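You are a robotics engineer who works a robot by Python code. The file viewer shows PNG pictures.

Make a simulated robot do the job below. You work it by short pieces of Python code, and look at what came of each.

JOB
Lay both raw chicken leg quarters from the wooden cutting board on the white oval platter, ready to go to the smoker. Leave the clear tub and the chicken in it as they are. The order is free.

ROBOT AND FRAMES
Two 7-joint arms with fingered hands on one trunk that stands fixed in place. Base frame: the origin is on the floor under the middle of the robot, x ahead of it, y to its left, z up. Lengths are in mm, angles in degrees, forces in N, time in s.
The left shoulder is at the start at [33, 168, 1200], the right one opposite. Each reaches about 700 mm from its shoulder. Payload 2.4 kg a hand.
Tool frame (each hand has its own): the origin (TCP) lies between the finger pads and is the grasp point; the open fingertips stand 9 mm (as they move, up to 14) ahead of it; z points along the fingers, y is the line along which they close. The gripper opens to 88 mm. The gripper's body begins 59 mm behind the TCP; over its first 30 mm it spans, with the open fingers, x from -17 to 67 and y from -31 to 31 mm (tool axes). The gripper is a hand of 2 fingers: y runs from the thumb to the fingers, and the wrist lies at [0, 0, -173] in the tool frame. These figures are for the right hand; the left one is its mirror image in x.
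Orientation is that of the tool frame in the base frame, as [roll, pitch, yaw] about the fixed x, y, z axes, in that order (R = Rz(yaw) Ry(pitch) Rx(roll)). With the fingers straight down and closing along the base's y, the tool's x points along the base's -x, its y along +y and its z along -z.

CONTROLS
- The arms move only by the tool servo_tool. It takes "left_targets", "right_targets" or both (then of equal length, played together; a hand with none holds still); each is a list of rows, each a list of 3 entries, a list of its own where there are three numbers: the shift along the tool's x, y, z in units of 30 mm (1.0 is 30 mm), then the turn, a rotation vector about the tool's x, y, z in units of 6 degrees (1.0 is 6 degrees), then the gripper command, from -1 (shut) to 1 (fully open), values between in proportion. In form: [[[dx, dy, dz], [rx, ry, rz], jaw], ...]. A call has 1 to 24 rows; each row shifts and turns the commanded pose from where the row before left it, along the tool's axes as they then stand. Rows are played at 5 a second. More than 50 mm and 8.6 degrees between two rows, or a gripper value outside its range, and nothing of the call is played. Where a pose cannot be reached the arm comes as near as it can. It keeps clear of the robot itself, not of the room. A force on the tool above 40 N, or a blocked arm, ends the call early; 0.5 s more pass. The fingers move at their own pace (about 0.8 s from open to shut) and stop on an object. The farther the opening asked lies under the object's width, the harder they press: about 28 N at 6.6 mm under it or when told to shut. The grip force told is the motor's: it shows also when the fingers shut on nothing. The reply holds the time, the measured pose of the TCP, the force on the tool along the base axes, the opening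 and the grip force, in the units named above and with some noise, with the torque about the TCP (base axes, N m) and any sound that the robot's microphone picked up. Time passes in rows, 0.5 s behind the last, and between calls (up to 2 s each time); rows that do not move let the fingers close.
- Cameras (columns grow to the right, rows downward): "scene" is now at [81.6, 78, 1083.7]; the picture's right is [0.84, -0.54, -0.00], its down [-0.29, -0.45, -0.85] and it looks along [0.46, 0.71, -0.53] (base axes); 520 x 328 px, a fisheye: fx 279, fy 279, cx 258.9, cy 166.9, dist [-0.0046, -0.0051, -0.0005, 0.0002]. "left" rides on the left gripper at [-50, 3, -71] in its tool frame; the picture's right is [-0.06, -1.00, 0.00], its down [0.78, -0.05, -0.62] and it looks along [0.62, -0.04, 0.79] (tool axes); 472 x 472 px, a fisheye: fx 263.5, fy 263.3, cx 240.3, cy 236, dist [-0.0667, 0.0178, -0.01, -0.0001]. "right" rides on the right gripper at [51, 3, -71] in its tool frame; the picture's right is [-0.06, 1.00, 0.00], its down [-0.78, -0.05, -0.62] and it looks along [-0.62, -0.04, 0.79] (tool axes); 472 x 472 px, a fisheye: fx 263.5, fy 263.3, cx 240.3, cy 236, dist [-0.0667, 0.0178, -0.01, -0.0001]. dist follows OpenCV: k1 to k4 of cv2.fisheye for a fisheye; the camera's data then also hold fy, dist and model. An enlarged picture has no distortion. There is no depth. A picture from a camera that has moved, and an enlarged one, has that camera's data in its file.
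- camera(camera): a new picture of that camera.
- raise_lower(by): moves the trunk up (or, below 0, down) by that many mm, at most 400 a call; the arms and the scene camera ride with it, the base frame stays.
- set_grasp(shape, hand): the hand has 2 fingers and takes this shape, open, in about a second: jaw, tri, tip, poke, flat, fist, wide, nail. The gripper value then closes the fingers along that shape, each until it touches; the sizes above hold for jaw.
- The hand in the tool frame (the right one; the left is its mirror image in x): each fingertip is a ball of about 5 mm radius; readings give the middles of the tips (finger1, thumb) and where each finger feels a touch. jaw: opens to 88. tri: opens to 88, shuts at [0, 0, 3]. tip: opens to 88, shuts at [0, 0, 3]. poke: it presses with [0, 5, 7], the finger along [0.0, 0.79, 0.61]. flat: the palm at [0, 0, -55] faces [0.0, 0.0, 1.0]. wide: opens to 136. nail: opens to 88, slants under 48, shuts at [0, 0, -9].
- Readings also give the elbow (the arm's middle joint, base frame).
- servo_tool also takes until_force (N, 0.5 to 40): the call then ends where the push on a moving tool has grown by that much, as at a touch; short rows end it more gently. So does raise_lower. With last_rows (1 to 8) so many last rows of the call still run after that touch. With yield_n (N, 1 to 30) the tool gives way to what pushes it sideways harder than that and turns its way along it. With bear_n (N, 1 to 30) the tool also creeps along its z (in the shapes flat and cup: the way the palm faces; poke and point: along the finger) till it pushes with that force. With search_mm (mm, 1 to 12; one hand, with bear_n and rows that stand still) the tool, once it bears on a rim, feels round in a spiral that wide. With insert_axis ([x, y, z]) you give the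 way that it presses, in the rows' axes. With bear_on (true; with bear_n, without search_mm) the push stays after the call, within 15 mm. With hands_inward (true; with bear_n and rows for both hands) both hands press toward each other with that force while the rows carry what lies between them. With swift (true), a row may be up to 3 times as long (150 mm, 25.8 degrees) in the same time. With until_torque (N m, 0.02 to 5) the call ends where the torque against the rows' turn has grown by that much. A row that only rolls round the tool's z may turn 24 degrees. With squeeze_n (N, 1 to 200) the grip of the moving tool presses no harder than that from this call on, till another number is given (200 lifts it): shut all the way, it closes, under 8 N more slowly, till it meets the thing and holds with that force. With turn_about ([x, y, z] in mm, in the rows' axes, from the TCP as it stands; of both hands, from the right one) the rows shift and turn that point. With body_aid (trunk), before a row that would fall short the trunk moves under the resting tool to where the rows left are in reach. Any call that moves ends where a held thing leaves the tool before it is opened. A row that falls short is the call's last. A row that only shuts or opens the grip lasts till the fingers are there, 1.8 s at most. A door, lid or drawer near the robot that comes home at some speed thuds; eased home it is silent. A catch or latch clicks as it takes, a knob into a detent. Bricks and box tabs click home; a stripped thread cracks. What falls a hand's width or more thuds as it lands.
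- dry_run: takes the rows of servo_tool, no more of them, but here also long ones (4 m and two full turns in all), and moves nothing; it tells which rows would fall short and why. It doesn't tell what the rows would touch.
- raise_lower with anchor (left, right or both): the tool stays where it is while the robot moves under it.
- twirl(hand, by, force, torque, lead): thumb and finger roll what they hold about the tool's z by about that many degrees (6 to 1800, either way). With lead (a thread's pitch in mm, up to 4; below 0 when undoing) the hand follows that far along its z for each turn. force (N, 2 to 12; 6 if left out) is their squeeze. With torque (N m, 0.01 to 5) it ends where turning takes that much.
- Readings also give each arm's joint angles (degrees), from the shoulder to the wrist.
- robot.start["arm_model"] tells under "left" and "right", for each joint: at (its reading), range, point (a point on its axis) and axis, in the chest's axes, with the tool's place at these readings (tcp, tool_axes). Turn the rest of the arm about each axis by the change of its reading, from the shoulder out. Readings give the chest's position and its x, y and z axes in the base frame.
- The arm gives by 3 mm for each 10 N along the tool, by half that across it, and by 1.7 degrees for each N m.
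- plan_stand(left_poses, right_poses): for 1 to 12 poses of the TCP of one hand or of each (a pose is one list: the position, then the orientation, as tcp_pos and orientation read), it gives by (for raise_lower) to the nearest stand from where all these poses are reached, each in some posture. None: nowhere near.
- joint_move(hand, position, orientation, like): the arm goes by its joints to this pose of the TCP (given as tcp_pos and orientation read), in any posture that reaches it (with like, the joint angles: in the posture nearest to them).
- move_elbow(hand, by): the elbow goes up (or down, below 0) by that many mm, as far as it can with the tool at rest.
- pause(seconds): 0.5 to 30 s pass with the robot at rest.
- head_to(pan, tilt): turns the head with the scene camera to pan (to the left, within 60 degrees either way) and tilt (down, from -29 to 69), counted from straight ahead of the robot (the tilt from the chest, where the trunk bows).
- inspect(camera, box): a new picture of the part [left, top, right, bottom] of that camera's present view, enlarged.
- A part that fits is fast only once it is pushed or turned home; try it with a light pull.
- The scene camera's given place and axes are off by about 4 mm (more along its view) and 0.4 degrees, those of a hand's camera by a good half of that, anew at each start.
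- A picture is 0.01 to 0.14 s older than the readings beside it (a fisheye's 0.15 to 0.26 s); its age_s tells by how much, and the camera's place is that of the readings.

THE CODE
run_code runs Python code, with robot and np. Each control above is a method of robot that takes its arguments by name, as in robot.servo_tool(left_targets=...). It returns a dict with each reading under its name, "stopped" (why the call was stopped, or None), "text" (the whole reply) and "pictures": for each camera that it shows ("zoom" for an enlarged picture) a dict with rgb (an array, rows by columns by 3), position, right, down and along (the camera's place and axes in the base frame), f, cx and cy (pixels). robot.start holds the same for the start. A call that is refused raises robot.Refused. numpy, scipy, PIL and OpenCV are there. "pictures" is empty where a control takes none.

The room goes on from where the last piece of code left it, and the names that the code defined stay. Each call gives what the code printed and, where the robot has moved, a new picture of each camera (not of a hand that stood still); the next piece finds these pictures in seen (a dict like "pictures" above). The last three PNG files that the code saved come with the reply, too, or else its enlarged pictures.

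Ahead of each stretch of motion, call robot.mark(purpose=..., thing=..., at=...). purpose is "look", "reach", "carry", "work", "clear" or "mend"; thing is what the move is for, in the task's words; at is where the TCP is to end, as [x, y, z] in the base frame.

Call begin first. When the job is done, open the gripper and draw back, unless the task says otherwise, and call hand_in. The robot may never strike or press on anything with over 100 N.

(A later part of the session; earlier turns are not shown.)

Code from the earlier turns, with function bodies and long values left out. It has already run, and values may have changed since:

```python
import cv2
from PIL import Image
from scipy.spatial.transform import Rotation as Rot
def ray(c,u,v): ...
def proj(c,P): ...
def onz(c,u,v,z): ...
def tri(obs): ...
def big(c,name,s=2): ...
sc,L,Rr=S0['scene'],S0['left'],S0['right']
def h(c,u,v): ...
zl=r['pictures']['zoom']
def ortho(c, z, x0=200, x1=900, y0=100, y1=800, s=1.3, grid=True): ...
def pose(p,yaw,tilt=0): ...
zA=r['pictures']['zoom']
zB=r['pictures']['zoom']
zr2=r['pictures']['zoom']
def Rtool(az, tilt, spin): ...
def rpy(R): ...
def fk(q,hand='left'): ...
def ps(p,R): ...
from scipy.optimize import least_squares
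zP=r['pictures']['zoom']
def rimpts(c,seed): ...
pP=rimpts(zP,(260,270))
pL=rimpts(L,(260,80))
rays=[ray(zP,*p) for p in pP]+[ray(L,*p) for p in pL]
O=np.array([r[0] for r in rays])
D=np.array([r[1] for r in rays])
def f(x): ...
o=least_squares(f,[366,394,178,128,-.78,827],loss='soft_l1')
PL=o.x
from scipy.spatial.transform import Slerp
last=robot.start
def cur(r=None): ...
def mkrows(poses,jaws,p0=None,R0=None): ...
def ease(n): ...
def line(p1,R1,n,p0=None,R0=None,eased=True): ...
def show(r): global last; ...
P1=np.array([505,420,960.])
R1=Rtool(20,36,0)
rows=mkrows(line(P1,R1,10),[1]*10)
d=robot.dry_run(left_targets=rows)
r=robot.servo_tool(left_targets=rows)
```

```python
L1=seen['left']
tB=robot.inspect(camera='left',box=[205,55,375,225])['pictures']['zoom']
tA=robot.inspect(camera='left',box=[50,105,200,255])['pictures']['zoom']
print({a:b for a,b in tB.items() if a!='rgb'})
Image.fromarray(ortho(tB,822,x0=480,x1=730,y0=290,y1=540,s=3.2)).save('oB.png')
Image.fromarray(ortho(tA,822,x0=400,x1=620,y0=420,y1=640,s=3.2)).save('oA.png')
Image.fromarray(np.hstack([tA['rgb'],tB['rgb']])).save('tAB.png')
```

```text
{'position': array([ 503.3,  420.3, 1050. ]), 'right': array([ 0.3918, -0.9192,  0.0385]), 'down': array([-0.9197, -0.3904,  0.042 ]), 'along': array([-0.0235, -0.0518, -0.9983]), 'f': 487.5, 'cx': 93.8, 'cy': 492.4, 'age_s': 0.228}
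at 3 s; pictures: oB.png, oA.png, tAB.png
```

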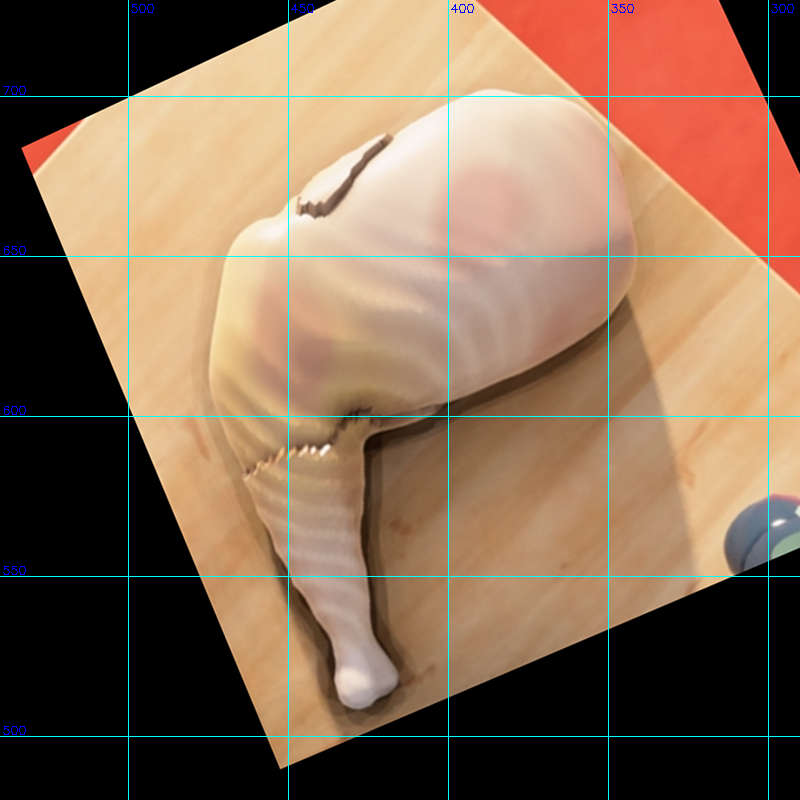

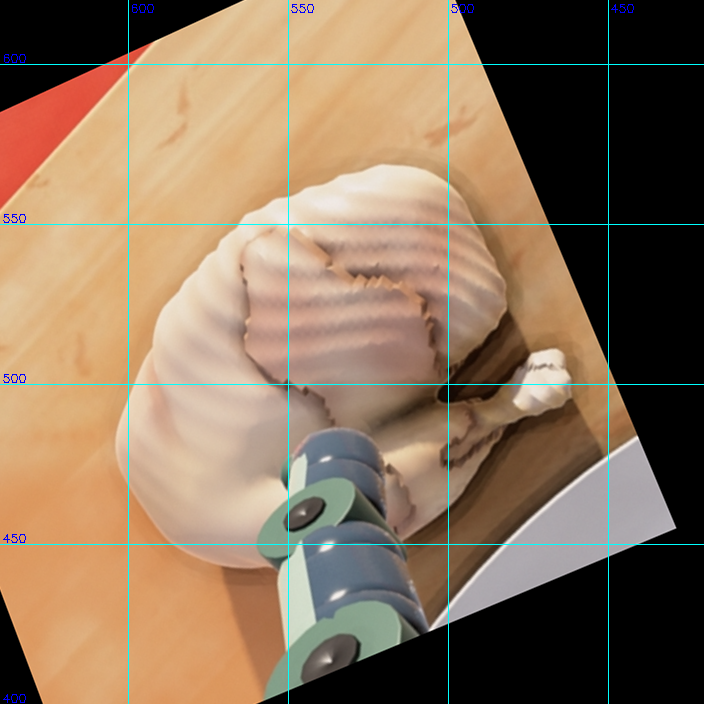

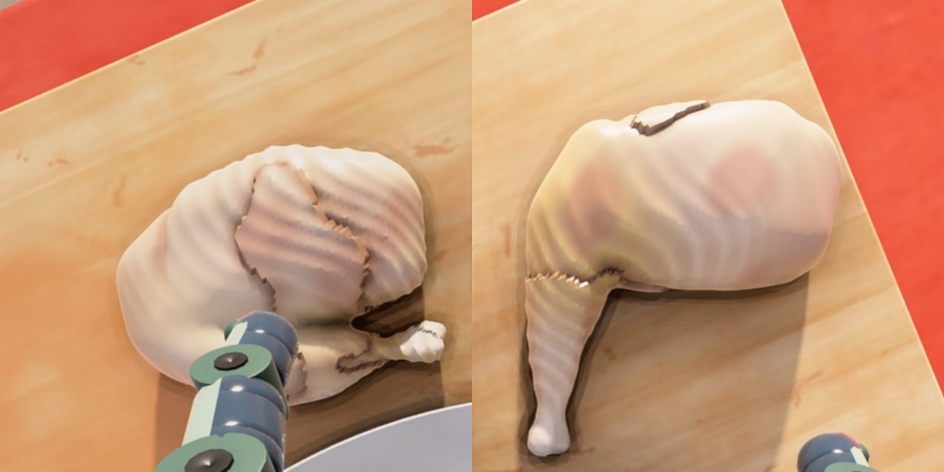

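```python
polys={
'B':[(zB,[(0,345),(25,350),(37,345),(50,320),(68,287),(95,255),(115,237),(150,226),(185,217),(220,218),(222,214),(270,213),(310,216),(350,224),(380,238),(393,243),(405,260),(430,277),(447,300),(452,325),(445,345),(420,366),(400,381),(365,384),(320,375),(270,360),(240,357),(200,347),(155,332),(120,343),(75,365),(60,420),(0,420)]),
     (zr2,[(255,120),(265,150),(268,165),(255,190),(235,225),(220,252),(190,262),(160,272),(110,283),(70,298),(48,312),(38,340),(42,362),(70,381),(110,386),(150,387),(195,374),(225,362),(245,350),(262,342),(285,325),(308,290),(316,255),(317,220),(311,190),(308,165),(325,143),(325,110)]),
     (tB,[(x-472,y) for x,y in [(540,455),(528,448),(529,430),(536,415),(536,392),(528,355),(528,320),(526,280),(526,235),(530,200),(548,170),(572,135),(590,121),(630,119),(640,108),(670,103),(708,100),(740,100),(778,101),(800,118),(822,128),(836,150),(841,180),(836,220),(828,255),(810,274),(770,285),(720,290),(665,290),(645,293),(615,289),(606,296),(595,335),(580,370),(570,400),(565,420),(570,442),(558,453)]])],
'A':[(zA,[(69,300),(74,270),(95,243),(120,224),(150,215),(180,215),(205,204),(260,198),(300,195),(325,196),(350,209),(375,216),(405,232),(428,258),(437,285),(433,315),(412,338),(396,358),(390,364),(398,378),(420,440),(100,420),(120,350),(95,340),(76,323)]),
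     (tA,[(117,280),(122,255),(145,230),(166,210),(180,190),(215,168),(245,155),(275,146),(310,147),(350,149),(380,153),(408,172),(421,195),(424,230),(427,265),(420,285),(390,302),(353,316),(351,324),(368,335),(395,335),(410,328),(428,320),(444,326),(446,345),(438,360),(415,361),(398,359),(375,370),(350,388),(320,400),(290,405),(250,408),(200,398),(170,378),(145,358),(128,335),(120,310)]),
     (zl,[(300,-100),(301,0),(301,50),(303,100),(312,130),(330,165),(348,186),(370,190),(392,196),(405,190),(420,170),(432,140),(437,123),(455,118),(459,95),(452,79),(442,81),(438,97),(426,105),(412,100),(420,78),(430,55),(433,30),(432,0),(440,-100)])]}
ims=[]
for k in polys:
    row=[]
    for c,p in polys[k]:
        im=np.array(c['rgb']).copy(); cv2.polylines(im,[np.array(p,np.int32)],True,(0,255,0),1); row.append(cv2.resize(im,(472,472)))
    ims.append(np.hstack(row))
Image.fromarray(np.vstack(ims)).save('polys.png')
from matplotlib.path import Path
```

```text
Traceback (most recent call last):
  File "code15", line 16, in <module>
    from matplotlib.path import Path
ModuleNotFoundError: No module named 'matplotlib'
at 3 s; pictures: polys.png
```

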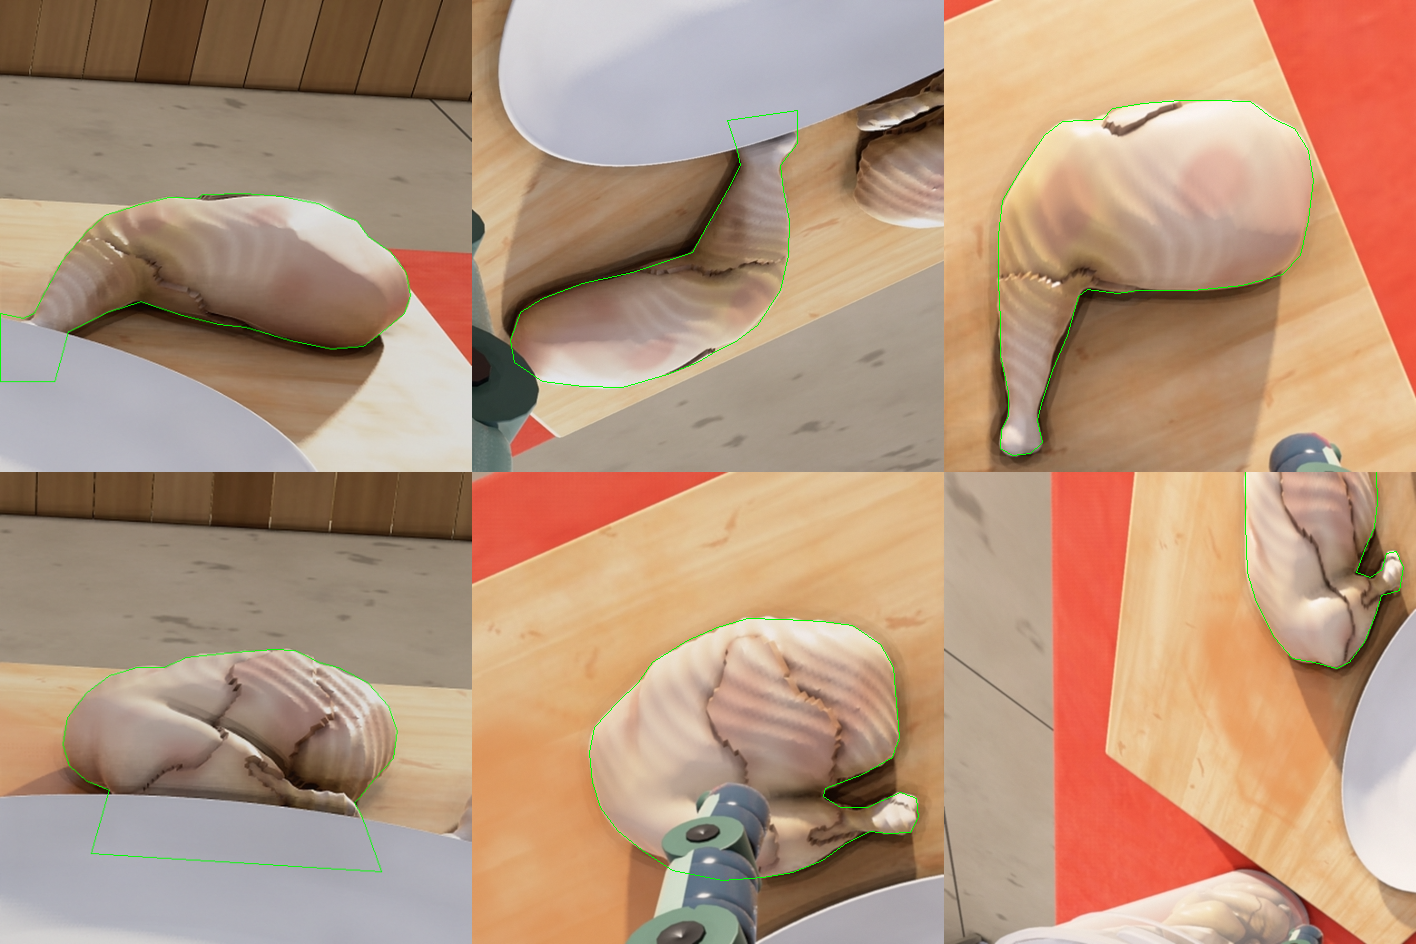

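```python
def inpoly(poly,uv):
    m=np.zeros((1000,1000),np.uint8); cv2.fillPoly(m,[np.array(poly,np.int32)+200],1)
    u=np.round(uv+200).astype(int); ok=(u>=0).all(1)&(u<1000).all(1); out=np.zeros(len(u),bool); out[ok]=m[u[ok,1],u[ok,0]]>0; return out
H={}
for k,(xr,yr) in {'B':((490,730),(310,500)),'A':((420,600),(440,630))}.items():
    g=np.stack(np.meshgrid(np.arange(*xr,2.),np.arange(*yr,2.),np.arange(798,880,2.),indexing='ij'),-1)
    P=g.reshape(-1,3);m=np.ones(len(P),bool)
    for c,p in polys[k]: m&=inpoly(p,proj(c,P))
    H[k]=(g,m.reshape(g.shape[:3])); print(k,'vol',m.sum()*8/1000,'com',P[m].mean(0).round(),P[m].min(0),P[m].max(0))
print('corner',tri([(tB,780-472,-2),(zr2,87,437)]), tri([(L1,305,20),(zr2,87,437)]))
print('B crack L end',tri([(tB,633-472,124),(zr2,242,350),(zB,219,217)]))
print('B crack R end',tri([(tB,708-472,103),(zr2,196,374)]))
print('B seam L',tri([(tB,529-472,279),(zr2,312,262),(zB,88,265)]))
print('B seam mid',tri([(tB,610-472,272),(zr2,235,272),(zB,172,298)]))
print('B pink',tri([(tB,742-472,178),(zB,297,238)]))
print('A seam1',tri([(tA,238,225),(zA,254,217)]))
print('A seam2',tri([(tA,367,255),(zA,365,270)]))
print('A seam3',tri([(tA,275,305),(zA,245,268)]))
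print('A ankle',tri([(tA,428,338),(zl,448,96)]))
print('A seam4',tri([(tA,338,362),(zl,418,124),(zA,275,320)]))
def hm(k):
    g,m=H[k]; top=np.where(m.any(2),(m*g[...,2]).max(2),790)
    im=cv2.applyColorMap(np.clip((top-790)*3,0,255).astype(np.uint8),cv2.COLORMAP_TURBO)[::-1,::-1,::-1]
    return top
for k in 'BA':
    g,m=H[k];top=hm(k)
    print('   y',' '.join('%3d'%y for y in g[0,::-5,0,1]))
    for i in range(g.shape[0]-1,-1,-5):
        if (top[i]>790).any(): print('%4d'%g[i,0,0,0],' '.join('%3d'%(t-798) if t>790 else '  .' for t in top[i,::-5]))
```

```text
B vol 663.504 com [634. 410. 825.] [510. 338. 798.] [722. 480. 878.]
A vol 645.984 com [501. 534. 826.] [442. 460. 798.] [576. 608. 878.]
corner (array([758.1, 404.6, 821. ]), [9.1, 9.1]) (array([807.8, 441.4, 795.1]), [1.7, 1.7])
B crack L end (array([652.3, 443.2, 842.9]), [2.1, 1.7, 0.5])
B crack R end (array([668.1, 418.3, 848.1]), [1.3, 1.3])
B seam L (array([584.8, 458.2, 830.7]), [6.7, 6.3, 0.7])
B seam mid (array([602.9, 427.3, 821.8]), [3.8, 1.9, 2.4])
B pink (array([640.6, 395.7, 852.6]), [1.7, 1.7])
A seam1 (array([514. , 551. , 844.1]), [1.1, 1.1])
A seam2 (array([524.7, 501.8, 837.5]), [0.4, 0.4])
A seam3 (array([490.7, 529.2, 836.3]), [0.1, 0.1])
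A ankle (array([502.6, 471.5, 811.8]), [0.4, 0.4])
A seam4 (array([478.9, 497.6, 830.5]), [1.3, 1.4, 0.7])
   y 498 488 478 468 458 448 438 428 418 408 398 388 378 368 358 348 338 328 318
 718   .   .   .   .   .   .   .   .   .   .   0   4   2   .   .   .   .   .   .
 708   .   .   .   .   .   .   .   .   0   6  12  16  14  12   .   .   .   .   .
 698   .   .   .   .   .   .   .   6  12  18  24  28  26  26  16   .   .   .   .
 688   .   .   .   .   .   2  12  18  24  30  36  38  36  36  30  20   .   .   .
 678   .   .   .   .   2  14  22  30  38  42  48  50  48  44  38  26   .   .   .
 668   .   .   .   8  14  22  36  42  50  52  54  54  54  52  46  32   .   .   .
 658   .   .   .  18  28  34  46  50  54  56  58  58  58  58  52  38  18   .   .
 648   .   .   0  26  40  44  48  52  56  58  60  62  62  62  58  42  14   .   .
 638   .   .   6  34  40  46  48  54  58  60  64  66  66  66  66  46   .   .   .
 628   .   .  10  34  42  48  52  54  60  64  66  68  70  70  70   .   .   .   .
 618   .   .  14  34  42  48  54  56  62  66  68  70  72  74  74   .   .   .   .
 608   .   .   .  30  40  48  54  58  62  66  70  74  76  78   .   .   .   .   .
 598   .   .   .  26  36  46  54  60  64  68  72  76  78   .   .   .   .   .   .
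 588   .   .   .   0  32  42  52  60  66  70  74  78   .   .   .   .   .   .   .
 578   .   .   .   .  26  36  46  58   .   .   .   .   .   .   .   .   .   .   .
 568   .   .   .   .  12  30  40  52   .   .   .   .   .   .   .   .   .   .   .
 558   .   .   .   .   .  20  34  46   .   .   .   .   .   .   .   .   .   .   .
 548   .   .   .   .   .   6  24  38   .   .   .   .   .   .   .   .   .   .   .
 538   .   .   .   .   .   .  16  28   .   .   .   .   .   .   .   .   .   .   .
 528   .   .   .   .   .   .   .  20   .   .   .   .   .   .   .   .   .   .   .
 518   .   .   .   .   .   .   .  20  28   .   .   .   .   .   .   .   .   .   .
   y 628 618 608 598 588 578 568 558 548 538 528 518 508 498 488 478 468 458 448
 568   .   .   .   .   .   .   .   .   4  12  20  24  18   .   .   .   .   .   .
 558   .   .   .   .   .   .   8  16  26  34  40  40  38  32   .   .   .   .   .
 548   .   .   .   .   0  12  24  36  46  48  48  48  48  44   .   .   .   .   .
 538   .   .   .   .   8  24  36  48  50  52  52  52  54  52  48   .   .   .   .
 528   .   .   .   0  14  30  46  48  52  56  58  58  58  58  58  54   .   .   .
 518   .   .   .   6  22  38  46  50  54  58  60  64  62  64  64  62   .   .   .
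 508   .   .   .  12  28  44  48  52  56  60  62  66  68  68  68  10  20   .   .
 498   .   .   2  18  34  42  48  52  56  60  64  68  72  74  72  24  42   .   .
 488   .   .   2  24  40  44  46  52  58  62  66  70  72  76  78  46   .   .   .
 478   .   .   .  24  40  44  48  52  56  62  66  70  74  78  80  68   .   .   .
 468   .   .   .  12  36  44  48  54  58  62  68  72  76  78  80   .   .   .   .
 458   .   .   .   .  28  40  48  54  58  62  66  72  76   .   .   .   .   .   .
 448   .   .   .   .   .  26  34  40  46  52  48   .   .   .   .   .   .   .   .
at 3 s; pictures: none, as the robot has not moved
```

```python
zh=robot.inspect(camera='scene',box=[300,5,395,100])['pictures']['zoom']
p,R=cur()
im=np.array(zh['rgb']).copy()
for q in ([0,49,3],[0,-50,3],[0,0,-55],[0,0,0],[0,55,-20],[0,-55,-20],[0,31,-59],[0,-31,-59],[0,0,-91]):
    u=proj(zh,p+R@np.array(q))[0]; cv2.circle(im,(int(u[0]),int(u[1])),3,(255,0,0),-1)
Image.fromarray(im).resize((1040,1040),Image.LANCZOS).save('hand.png')
# finger joints in tool frame from the hand camera (intersect with plane x=0)
def totool(c,u,v,x=0):
    o,d=ray(c,u,v); o=R.T@(o-p); d=R.T@d; return (o+d*(x-o[0])/d[0]).round(1)
for n,(u,v) in {'tip1':(106,203),'j3':(95,217),'j2':(88,263),'base1':(132,385),'tip2':(368,216),'j3b':(382,230),'j2b':(386,275),'base2':(342,385)}.items():
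    print(n,totool(L1,u,v,0),totool(L1,u,v,-8))
```

```text
tip1 [ 0.  51.9  5.8] [-8.  43.9 -7.1]
j3 [ 0.  52.3 -3.8] [ -8.   44.3 -15.1]
j2 [  0.   43.8 -26.9] [ -8.   37.1 -34.5]
base1 [  0.   20.7 -59.5] [ -8.   17.8 -61.8]
tip2 [  0.  -51.6   5.9] [ -8.  -42.8  -7. ]
j3b [  0.  -54.2  -3.2] [ -8.  -45.  -14.5]
j2b [  0.  -44.8 -26.6] [ -8.  -37.1 -34.2]
base2 [  0.  -21.3 -58.5] [ -8.  -17.4 -60.9]
at 3 s; pictures: hand.png
```

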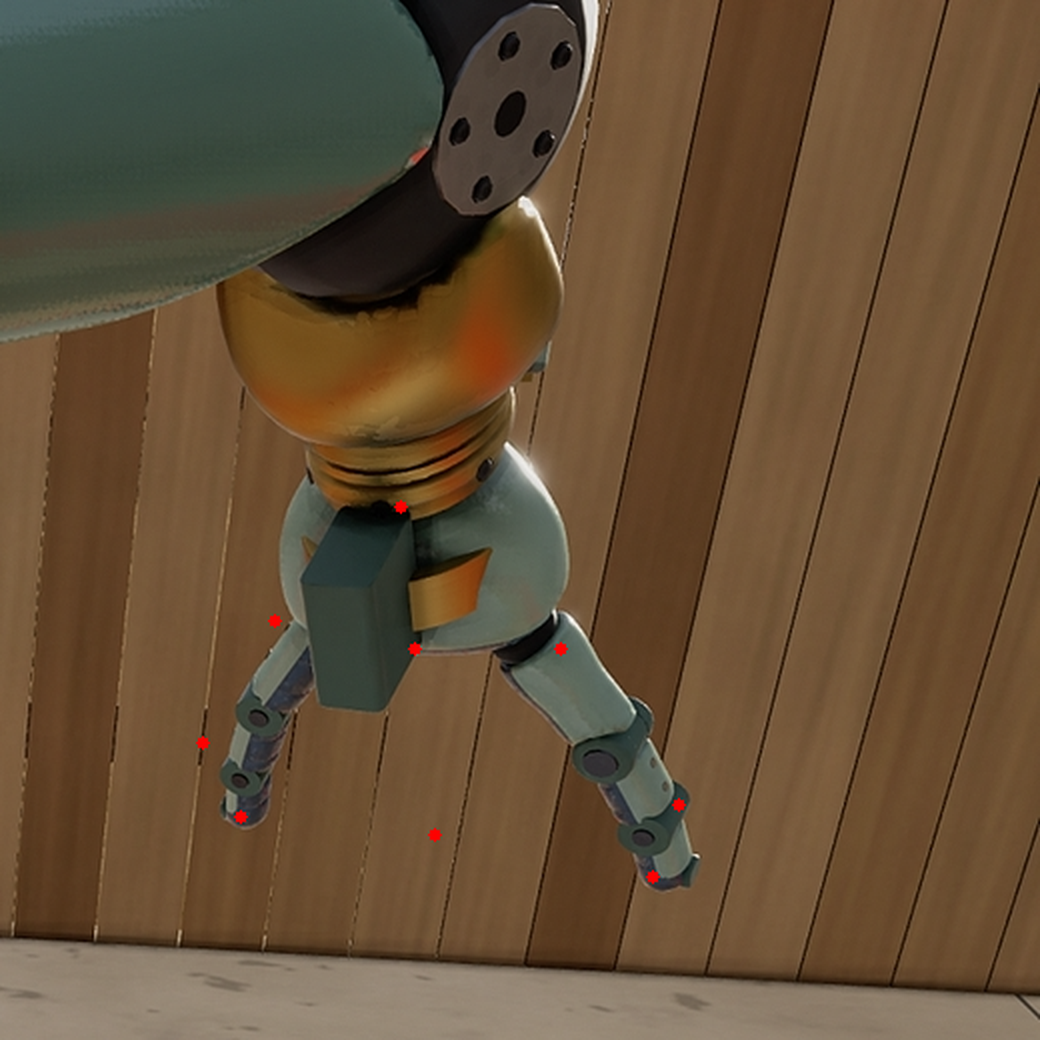

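```python
im=cv2.resize(np.array(zh['rgb']),(1040,1040),interpolation=cv2.INTER_CUBIC)
def pp(q): u=(proj(zh,p+R@np.array(q,float))[0]+.5)*2-.5; return (int(u[0]),int(u[1]))
for x in (-67,-50,-17,17,35,50,67):
    for z in (-59,-89):
        u=pp([x,0,z]); cv2.circle(im,u,4,(255,0,0),-1); cv2.putText(im,f'{x},{z}',(u[0]+5,u[1]),0,0.5,(255,255,0),1)
Image.fromarray(im).save('hand.png')
for n,(u,v) in {'tl':(338,510),'tr':(410,510),'ml':(302,580),'mr':(370,588),'bl':(320,705),'br':(385,712),'rb':(415,650)}.items():
    o,d=ray(zh,(u+.5)/2-.5,(v+.5)/2-.5); o=R.T@(o-p); d=R.T@d
    print(n,[(o+d*(x-o[0])/d[0]).round() for x in (17,35,50,67)])
zr_h=robot.inspect(camera='right',box=[330,200,472,400])['pictures']['zoom']
```

```text
tl [array([  17.,    4., -105.]), array([  35.,   -5., -121.]), array([  50.,  -13., -134.]), array([  67.,  -23., -150.])]
tr [array([  17.,  -10., -106.]), array([  35.,  -19., -122.]), array([  50.,  -26., -135.]), array([  67.,  -35., -151.])]
ml [array([ 17.,  14., -87.]), array([  35.,    4., -104.]), array([  50.,   -5., -119.]), array([  67.,  -14., -135.])]
mr [array([ 17.,  -0., -87.]), array([  35.,  -10., -104.]), array([  50.,  -18., -118.]), array([  67.,  -26., -135.])]
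bl [array([ 17.,  14., -54.]), array([ 35.,   4., -73.]), array([ 50.,  -5., -89.]), array([  67.,  -14., -107.])]
br [array([ 17.,  -0., -55.]), array([ 35., -10., -74.]), array([ 50., -18., -89.]), array([  67.,  -27., -107.])]
rb [array([ 17.,  -8., -72.]), array([ 35., -17., -90.]), array([  50.,  -25., -105.]), array([  67.,  -33., -122.])]
at 3 s; pictures: hand.png
```

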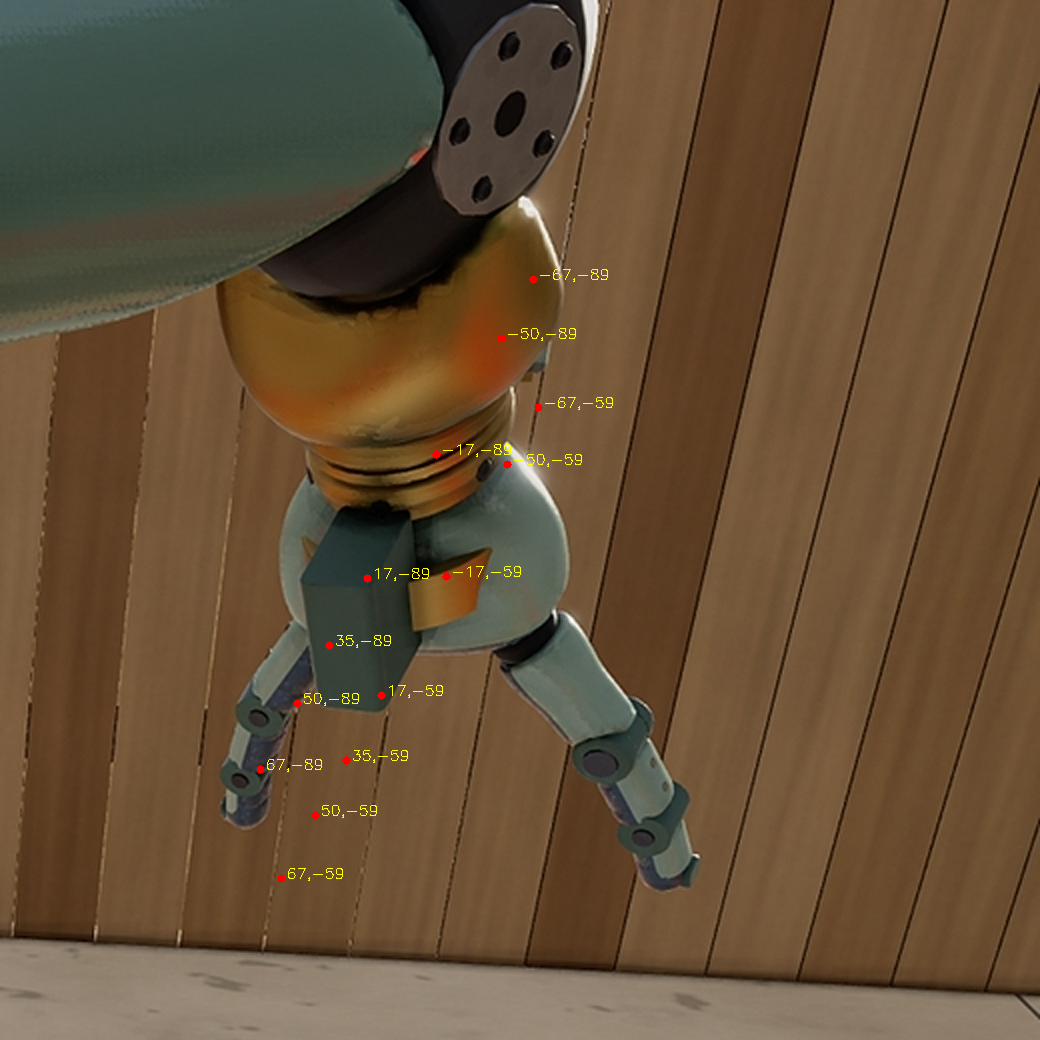

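```python
robot.mark(purpose='reach',thing='raw chicken leg quarter',at=[507,419,961])
r=robot.raise_lower(by=-240,anchor='left'); show(r)
```

```text
stopped None
time_s 7.2
left_tcp_pos [507.0, 419.3, 961.8]
left_orientation [-179.8, 35.9, -159.7]
left_force [0.7, -1.0, 0.0]
left_ft_torque [0.0, 0.01, -0.01]
left_finger_gap 87.9
left_grasp_force 0.0
left_fingertips [[1.4, 48.4, 3.4], [-0.2, -49.6, 3.0]]
left_joint angles [82.7, 57.6, -25.7, 83.0, 50.5, -102.7, 111.6]
left_elbow [225.1, 390.7, 933.4]
right_tcp_pos [356.2, 7.6, 833.6]
chest position [51.6, 0.6, 962.7]
chest axes [[0.9806, -0.0003, -0.196], [0.0, 1.0, -0.0014], [0.196, 0.0014, 0.9806]]
at 7 s; pictures: scene, right
```

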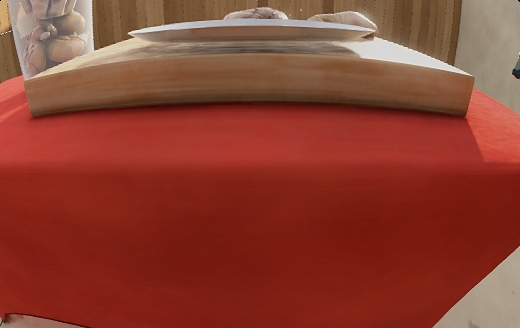

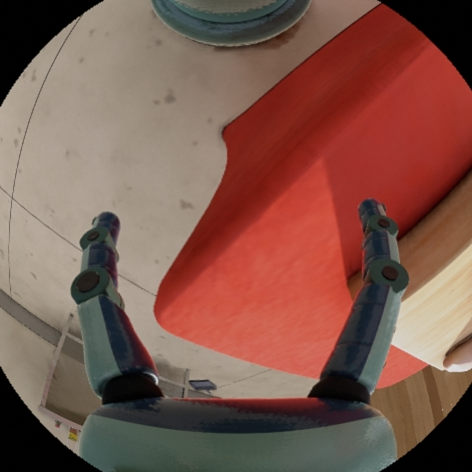

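```python
robot.mark(purpose='look',thing='raw chicken leg quarters',at=[507,419,961])
r=robot.head_to(pan=42,tilt=-6); show(r)
s2=robot.camera(camera='scene')['pictures']['scene']; print({a:b for a,b in s2.items() if a!='rgb'})
def zoomat(cam,c,P,half):
    u,v=proj(c,P)[0]; H_,W_=np.array(c['rgb']).shape[:2]
    return robot.inspect(camera=cam,box=[int(max(0,u-half)),int(max(0,v-half)),int(min(W_,u+half)),int(min(H_,v+half))])['pictures']['zoom']
sB=zoomat('scene',s2,[625,415,825],45); sA=zoomat('scene',s2,[503,538,825],45)
```

```text
stopped None
time_s 8.3
left_tcp_pos [506.9, 418.4, 963.1]
left_orientation [-179.8, 35.9, -159.7]
left_force [-0.7, -0.7, -1.5]
left_ft_torque [-0.01, -0.03, -0.01]
left_finger_gap 87.9
left_grasp_force 0.0
left_fingertips [[1.4, 48.4, 3.4], [-0.2, -49.6, 3.0]]
left_joint angles [82.7, 57.6, -25.7, 83.0, 50.5, -102.7, 111.6]
left_elbow [225.1, 390.7, 933.4]
right_tcp_pos [356.2, 7.6, 833.5]
chest position [51.6, 0.6, 962.7]
chest axes [[0.9806, -0.0003, -0.196], [0.0, 1.0, -0.0014], [0.196, 0.0014, 0.9806]]
{'position': array([110.9,  63.9, 859.4]), 'right': array([ 0.6691, -0.7432, -0.0018]), 'down': array([-0.2942, -0.2627, -0.9189]), 'along': array([ 0.6825,  0.6154, -0.3944]), 'f': 279.0, 'cx': 258.9, 'cy': 166.9, 'fy': 279.0, 'dist': array([-0.0046, -0.0051, -0.0005,  0.0002]), 'model': 'fisheye', 'age_s': 0.231}
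at 8 s; pictures: scene, 331_zoom.png, 332_zoom.png
```

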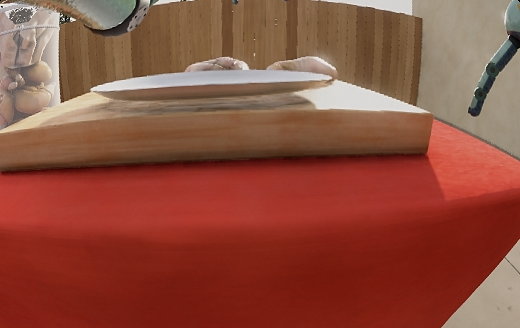

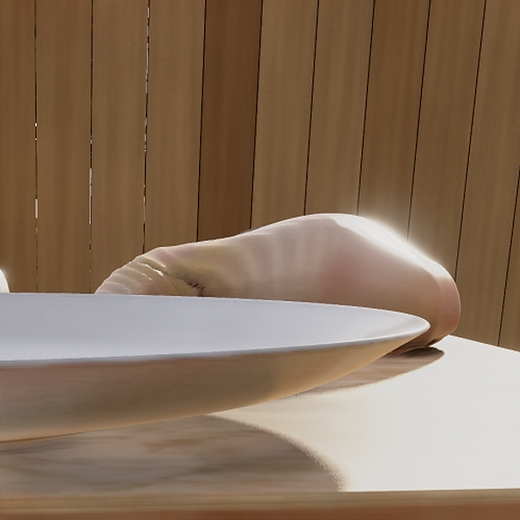

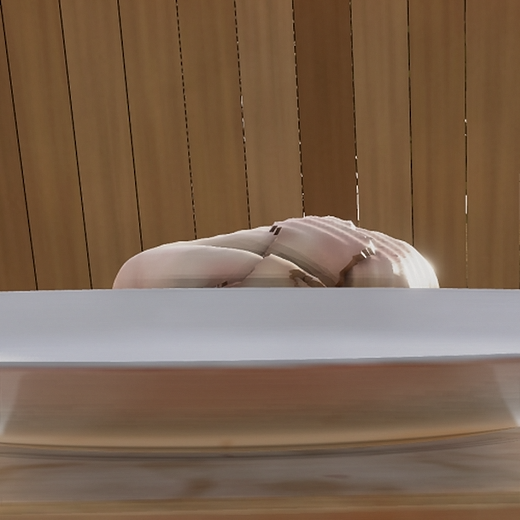

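```python
def atdist(c,u,v,P):
    o,d=ray(c,u,v); t=np.linalg.norm((np.array(P)-o)[:2])/np.linalg.norm(d[:2]); return (o+d*t).round(1)
print('B top',atdist(sB,330,213,[645,395,0]),'knee',atdist(sB,160,248,[620,455,0]),'seam',atdist(sB,140,262,[590,448,0]))
print('A top',atdist(sA,315,216,[520,530,0]),atdist(sA,160,246,[475,575,0]),atdist(sA,410,245,[540,505,0]))
def jaw(g): return g/44-1
RB=Rtool(11,47,0); GB=np.array([587,444,814.])
P2=np.array([556,438,862.])
rows=mkrows(line(P2,RB,6),[jaw(g) for g in (88,84,78,72,68,68)])
print(robot.dry_run(left_targets=rows+mkrows([(GB,RB)],[0.5],P2,RB))['text'])
robot.mark(purpose='reach',thing='raw chicken leg quarter',at=list(GB))
r=robot.servo_tool(left_targets=rows); show(r)
```

```text
B top [647.7 390.5 855.8] knee [617.4 458.4 841.4] seam [590.1 447.8 836.5]
A top [519.1 530.8 853.3] [471.4 577.6 841.6] [545.2 499.8 841.7]
every row is in reach
left fingertips at the last pose, as now bent (base frame): [[579.0, 492.0, 812.0], [597.0, 394.0, 812.0]]
stopped None
time_s 10.0
left_tcp_pos [553.9, 437.1, 859.6]
left_orientation [179.5, 47.0, -169.5]
left_force [-0.7, -0.2, -0.5]
left_ft_torque [0.01, -0.01, -0.01]
left_finger_gap 64.9
left_grasp_force 0.1
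left_fingertips [[0.2, 39.0, 3.3], [-0.2, -40.1, 3.4]]
left_joint angles [60.1, 58.9, -20.4, 79.9, 51.7, -70.2, 101.8]
left_elbow [198.5, 394.2, 881.3]
right_tcp_pos [356.1, 7.4, 833.4]
chest position [51.4, 0.3, 962.8]
chest axes [[0.9806, -0.0002, -0.1958], [0.0, 1.0, -0.0011], [0.1958, 0.0011, 0.9806]]
at 10 s; pictures: scene, left
```

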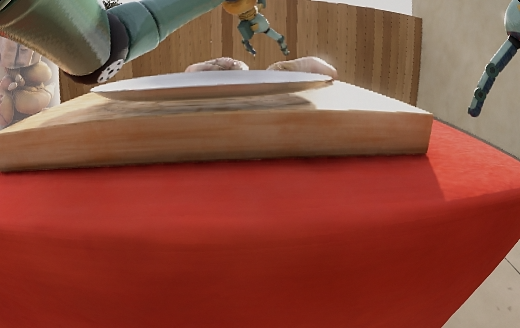

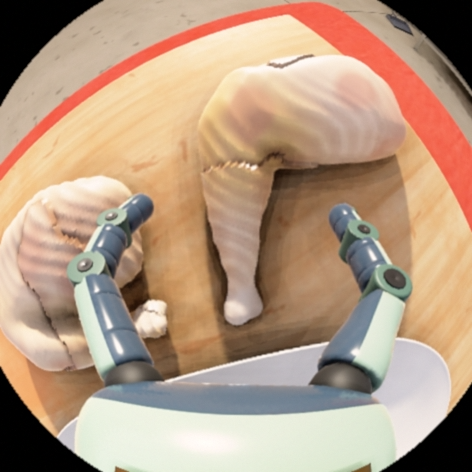

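```python
robot.mark(purpose='reach',thing='raw chicken leg quarter',at=list(GB))
r=robot.move_elbow(hand='left',by=100); show(r)
L2=robot.camera(camera='left')['pictures']['left']
t2=robot.inspect(camera='left',box=[150,110,350,340])['pictures']['zoom']
t2A=robot.inspect(camera='left',box=[0,170,190,380])['pictures']['zoom']
Image.fromarray(ortho(t2,820,x0=490,x1=660,y0=360,y1=510,s=5)).save('oB.png')
Image.fromarray(np.hstack([t2['rgb'],t2A['rgb']])).save('t2.png')
```

```text
stopped None
time_s 12.0
left_tcp_pos [554.2, 437.5, 859.7]
left_orientation [179.6, 47.0, -169.4]
left_force [0.4, 0.2, -1.3]
left_ft_torque [-0.02, 0.03, 0.0]
left_finger_gap 67.3
left_grasp_force 0.2
left_fingertips [[0.2, 39.0, 3.3], [-0.2, -40.1, 3.4]]
left_joint angles [113.1, 72.0, -101.5, 79.8, 74.8, -46.5, 115.7]
left_elbow [175.5, 416.1, 976.2]
right_tcp_pos [356.1, 7.7, 833.5]
chest position [51.3, 0.7, 962.9]
chest axes [[0.9807, -0.0003, -0.1957], [0.0, 1.0, -0.0016], [0.1957, 0.0016, 0.9807]]
at 12 s; pictures: scene, left, oB.png, t2.png
```

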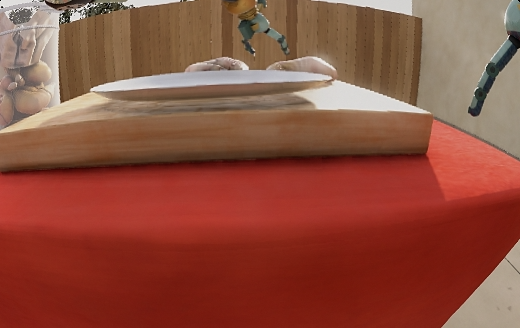

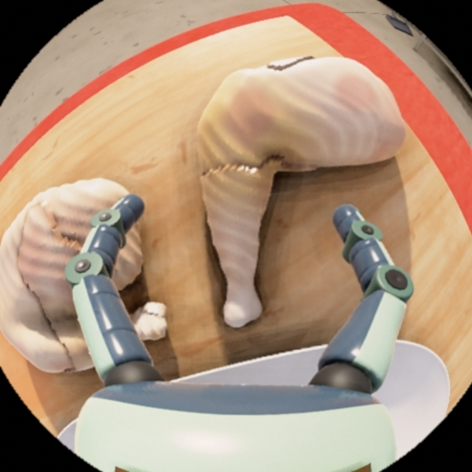

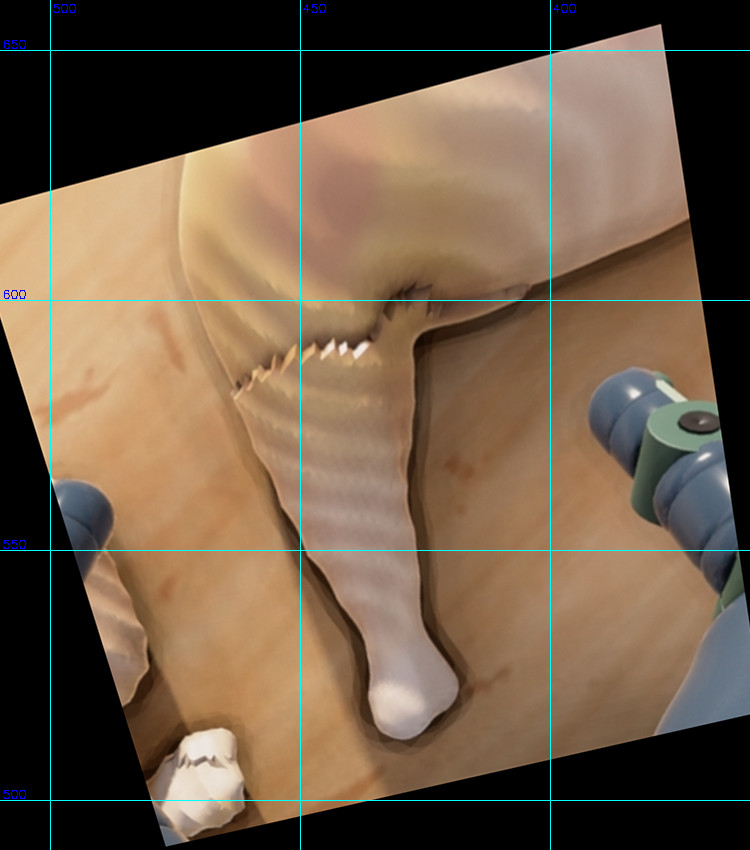

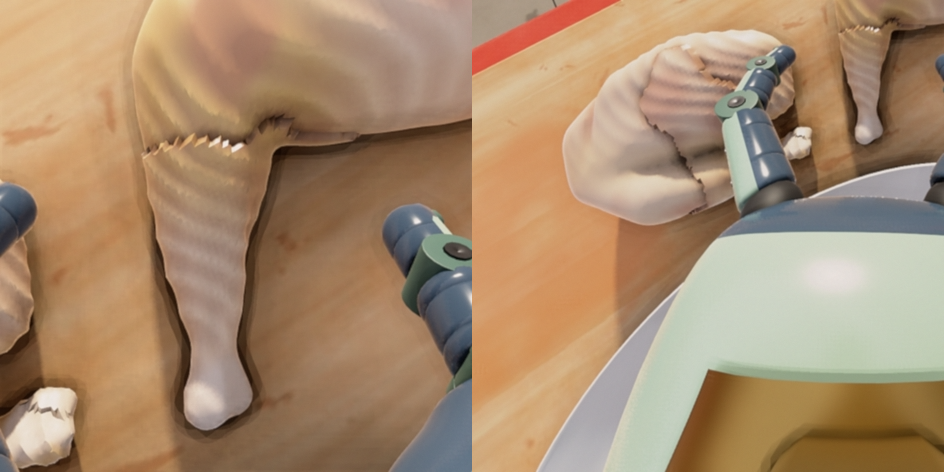

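```python
GB=np.array([584,445,810.5])
rows=mkrows(line(GB,RB,7),[jaw(g) for g in (62,58,56,56,56,56,56)])
robot.mark(purpose='reach',thing='raw chicken leg quarter',at=list(GB))
r=robot.servo_tool(left_targets=rows,until_force=7); show(r)
```

```text
stopped None
time_s 15.3
left_tcp_pos [583.7, 444.4, 812.8]
left_orientation [-179.6, 47.0, -168.9]
left_force [-0.5, -0.2, 0.5]
left_ft_torque [0.0, 0.0, 0.02]
left_finger_gap 53.4
left_grasp_force 0.1
left_fingertips [[0.1, 32.8, 3.6], [-0.5, -32.5, 2.6]]
left_joint angles [104.5, 65.0, -101.4, 67.8, 78.5, -37.3, 112.0]
left_elbow [207.2, 402.7, 960.8]
right_tcp_pos [356.2, 7.7, 833.4]
chest position [51.6, 0.7, 962.9]
chest axes [[0.9806, -0.0003, -0.1959], [0.0, 1.0, -0.0015], [0.1959, 0.0015, 0.9806]]
at 15 s; pictures: scene, left
```

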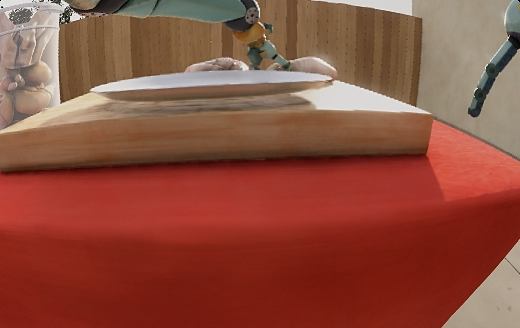

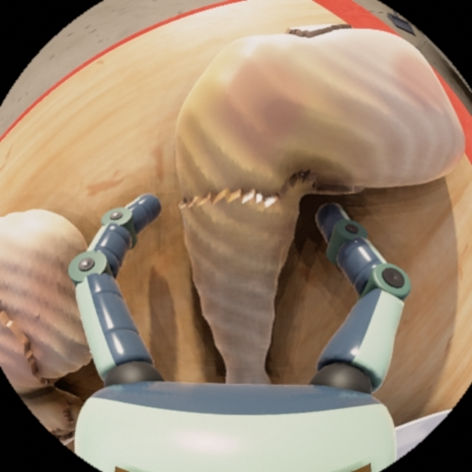

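```python
Z=[0,0,0]
robot.mark(purpose='reach',thing='raw chicken leg quarter',at=list(GB))
r=robot.servo_tool(left_targets=[[Z,Z,-1],[Z,Z,-1]]); show(r); print([l for l in r['text'].split('\n') if 'touch' in l or 'sound' in l])
```

```text
stopped None
time_s 17.0
left_tcp_pos [583.6, 444.4, 813.0]
left_orientation [-179.7, 47.0, -169.0]
left_force [-0.3, -0.6, 0.4]
left_ft_torque [0.01, -0.01, -0.01]
left_finger_gap 25.4
left_grasp_force 0.0
left_fingertips [[-0.3, 20.9, 4.0], [0.1, -20.3, 3.9]]
left_joint angles [104.5, 65.0, -101.4, 67.8, 78.5, -37.4, 111.9]
left_elbow [207.2, 402.7, 960.8]
right_tcp_pos [356.2, 7.6, 833.4]
chest position [51.5, 0.6, 962.9]
chest axes [[0.9806, -0.0003, -0.1958], [0.0, 1.0, -0.0014], [0.1958, 0.0014, 0.9806]]
[]
at 17 s; pictures: scene, left
```

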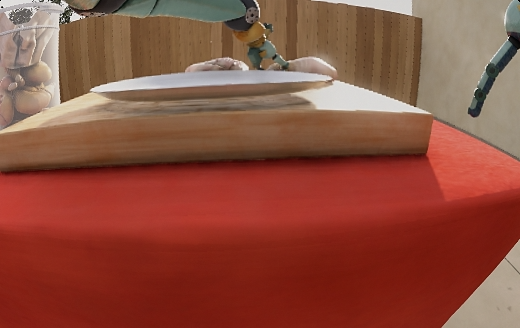

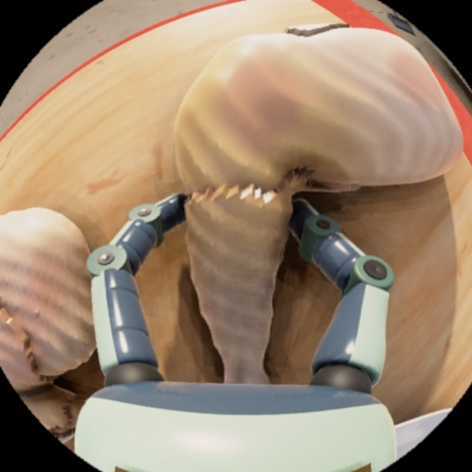

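```python
print(r['text'])
r=robot.pause(seconds=0.5); print(r['text']); last=r
t3=robot.inspect(camera='left',box=[130,120,370,360])['pictures']['zoom']
```

```text
time_s: 17.0
left_tcp_pos: [583.6, 444.4, 813.0]
left_orientation: [-179.7, 47.0, -169.0]
left_force: [-0.3, -0.6, 0.4]
left_mean force: [-0.12, -0.03, 0.25]
left_ft_torque: [0.01, -0.01, -0.01]
left_finger_gap: 25.4
left_grasp_force: 0.0
left_shape: jaw
left_fingertips: [[-0.3, 20.9, 4.0], [0.1, -20.3, 3.9]]
left_joint angles: [104.5, 65.0, -101.4, 67.8, 78.5, -37.4, 111.9]
left_elbow: [207.2, 402.7, 960.8]
right_tcp_pos: [356.2, 7.6, 833.4]
right_orientation: [-179.9, 0.0, -180.0]
right_force: [0.0, -0.3, 0.4]
right_mean force: [0.03, -0.1, -0.12]
right_ft_torque: [-0.01, -0.03, 0.01]
right_finger_gap: 88.0
right_grasp_force: 0.0
right_shape: jaw
right_fingertips: [[-0.9, 50.1, 2.7], [-0.3, -50.4, 3.1]]
right_joint angles: [86.5, 16.3, -63.9, 111.4, 84.0, -115.2, 0.6]
right_elbow: [328.3, -222.2, 905.2]
left joints allow a turn about the tool's z of: [280.0, -60.0]
trunk travel left (down, up): [-189.0, 660.0]
chest position: [51.5, 0.6, 962.9]
chest axes: [[0.9806, -0.0003, -0.1958], [0.0, 1.0, -0.0014], [0.1958, 0.0014, 0.9806]]
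head pan, tilt: [42.0, 23.0]
time_s: 17.6
left_tcp_pos: [583.5, 444.7, 812.9]
left_orientation: [-179.7, 47.0, -169.0]
left_force: [0.3, -0.3, -0.3]
left_mean force: [-0.35, -0.08, 0.41]
left_ft_torque: [-0.01, -0.02, -0.03]
left_finger_gap: 26.0
left_grasp_force: 19.2
left_shape: jaw
left_fingertips: [[0.1, 18.5, 3.8], [-0.4, -21.2, 4.6]]
left_joint angles: [104.5, 65.0, -101.4, 67.8, 78.5, -37.4, 111.9]
left_elbow: [205.8, 400.0, 961.2]
right_tcp_pos: [356.1, 7.8, 833.4]
right_orientation: [-179.8, 0.0, -180.0]
right_force: [-0.1, -0.2, -0.7]
right_mean force: [0.1, 0.11, -0.65]
right_ft_torque: [0.02, 0.0, 0.01]
right_finger_gap: 88.0
right_grasp_force: 0.1
right_shape: jaw
right_fingertips: [[-0.9, 50.1, 2.7], [-0.3, -50.4, 3.1]]
right_joint angles: [86.5, 16.3, -63.9, 111.4, 84.0, -115.2, 0.6]
right_elbow: [328.3, -222.2, 905.2]
trunk travel left (down, up): [-189.0, 660.0]
chest position: [51.5, 0.7, 962.9]
chest axes: [[0.9806, -0.0003, -0.1958], [0.0, 1.0, -0.0016], [0.1958, 0.0015, 0.9806]]
head pan, tilt: [42.0, 23.0]
at 18 s; pictures: scene, 347_zoom.png
```

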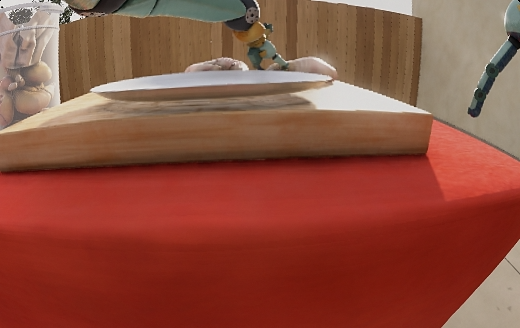

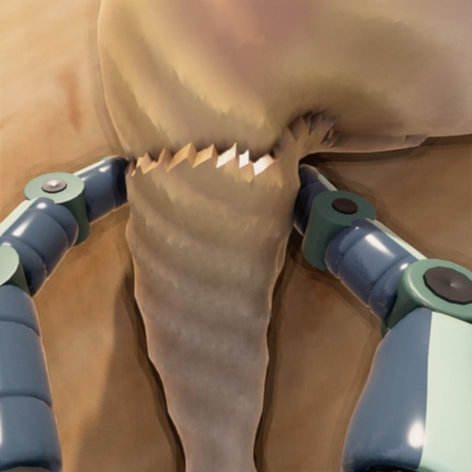

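```python
def touch(r): print([l for l in r['text'].split('\n') if any(w in l for w in ('touch','sound','mean force','slip','feel'))])
p,R=cur()
robot.mark(purpose='carry',thing='raw chicken leg quarter',at=[379,372,822])
rows=mkrows(line(p+[0,0,35],R,6),[-1]*6)
r=robot.servo_tool(left_targets=rows); show(r); touch(r)
s2=robot.camera(camera='scene')['pictures']['scene']
sB2=zoomat('scene',s2,[600,420,850],55)
```

```text
stopped None
time_s 19.1
left_tcp_pos [584.3, 445.0, 847.4]
left_orientation [-179.9, 46.9, -169.0]
left_force [1.5, 0.2, -2.7]
left_ft_torque [-0.01, 0.09, 0.0]
left_finger_gap 13.1
left_grasp_force 27.7
left_fingertips [[0.0, 5.7, 0.2], [0.5, -5.3, 0.2]]
left_joint angles [108.2, 65.0, -100.4, 67.6, 79.8, -42.1, 109.9]
left_elbow [203.5, 398.8, 978.0]
right_tcp_pos [356.3, 7.7, 833.1]
chest position [51.8, 2.4, 966.5]
chest axes [[0.9812, -0.0003, -0.1928], [0.0, 1.0, -0.0018], [0.1928, 0.0017, 0.9812]]
[]
at 19 s; pictures: scene, left, 351_zoom.png
```

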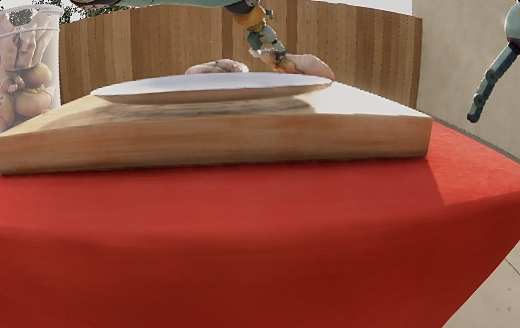

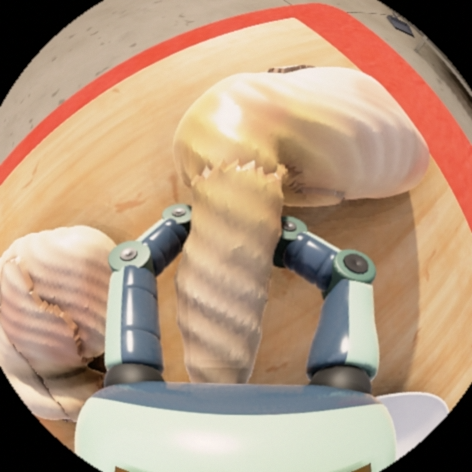

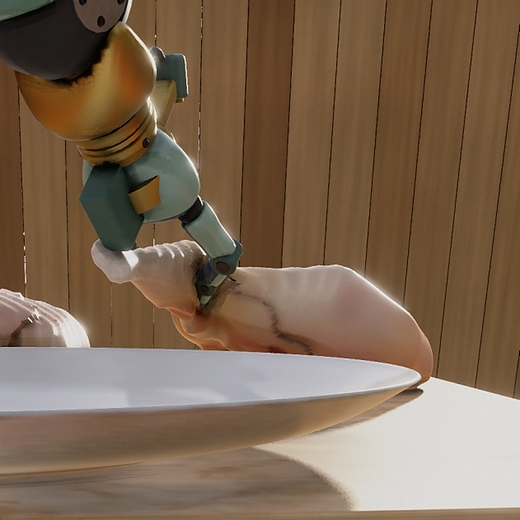

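```python
r=robot.pause(seconds=0.6); show(r); touch(r)
L3=robot.camera(camera='left')['pictures']['left']
t4=robot.inspect(camera='left',box=[100,120,380,400])['pictures']['zoom']
s2=robot.camera(camera='scene')['pictures']['scene']
sB3=zoomat('scene',s2,[570,440,850],28)
R2=robot.camera(camera='right')['pictures']['right']; print(proj(R2,[600,420,840]))
rB=robot.inspect(camera='right',box=[420,290,472,400])['pictures']['zoom']
```

```text
stopped None
time_s 19.8
left_tcp_pos [584.1, 444.9, 847.3]
left_orientation [-179.9, 46.9, -169.0]
left_force [1.2, -0.3, -3.4]
left_ft_torque [0.03, 0.11, 0.04]
left_finger_gap 13.0
left_grasp_force 28.0
left_fingertips [[0.0, 5.7, 0.2], [-0.4, -5.6, -0.4]]
left_joint angles [108.2, 65.0, -100.4, 67.7, 79.8, -42.1, 109.9]
left_elbow [203.5, 398.8, 978.0]
right_tcp_pos [356.2, 7.7, 833.4]
chest position [51.7, 2.4, 966.5]
chest axes [[0.9812, -0.0003, -0.1928], [0.0, 1.0, -0.0018], [0.1928, 0.0017, 0.9812]]
['left_mean force: [0.11, -0.18, -2.94]', 'right_mean force: [-0.12, 0.07, 0.48]']
[[496.68727917 337.16723871]]
at 20 s; pictures: scene, 355_zoom.png, 357_zoom.png, 359_zoom.png
```

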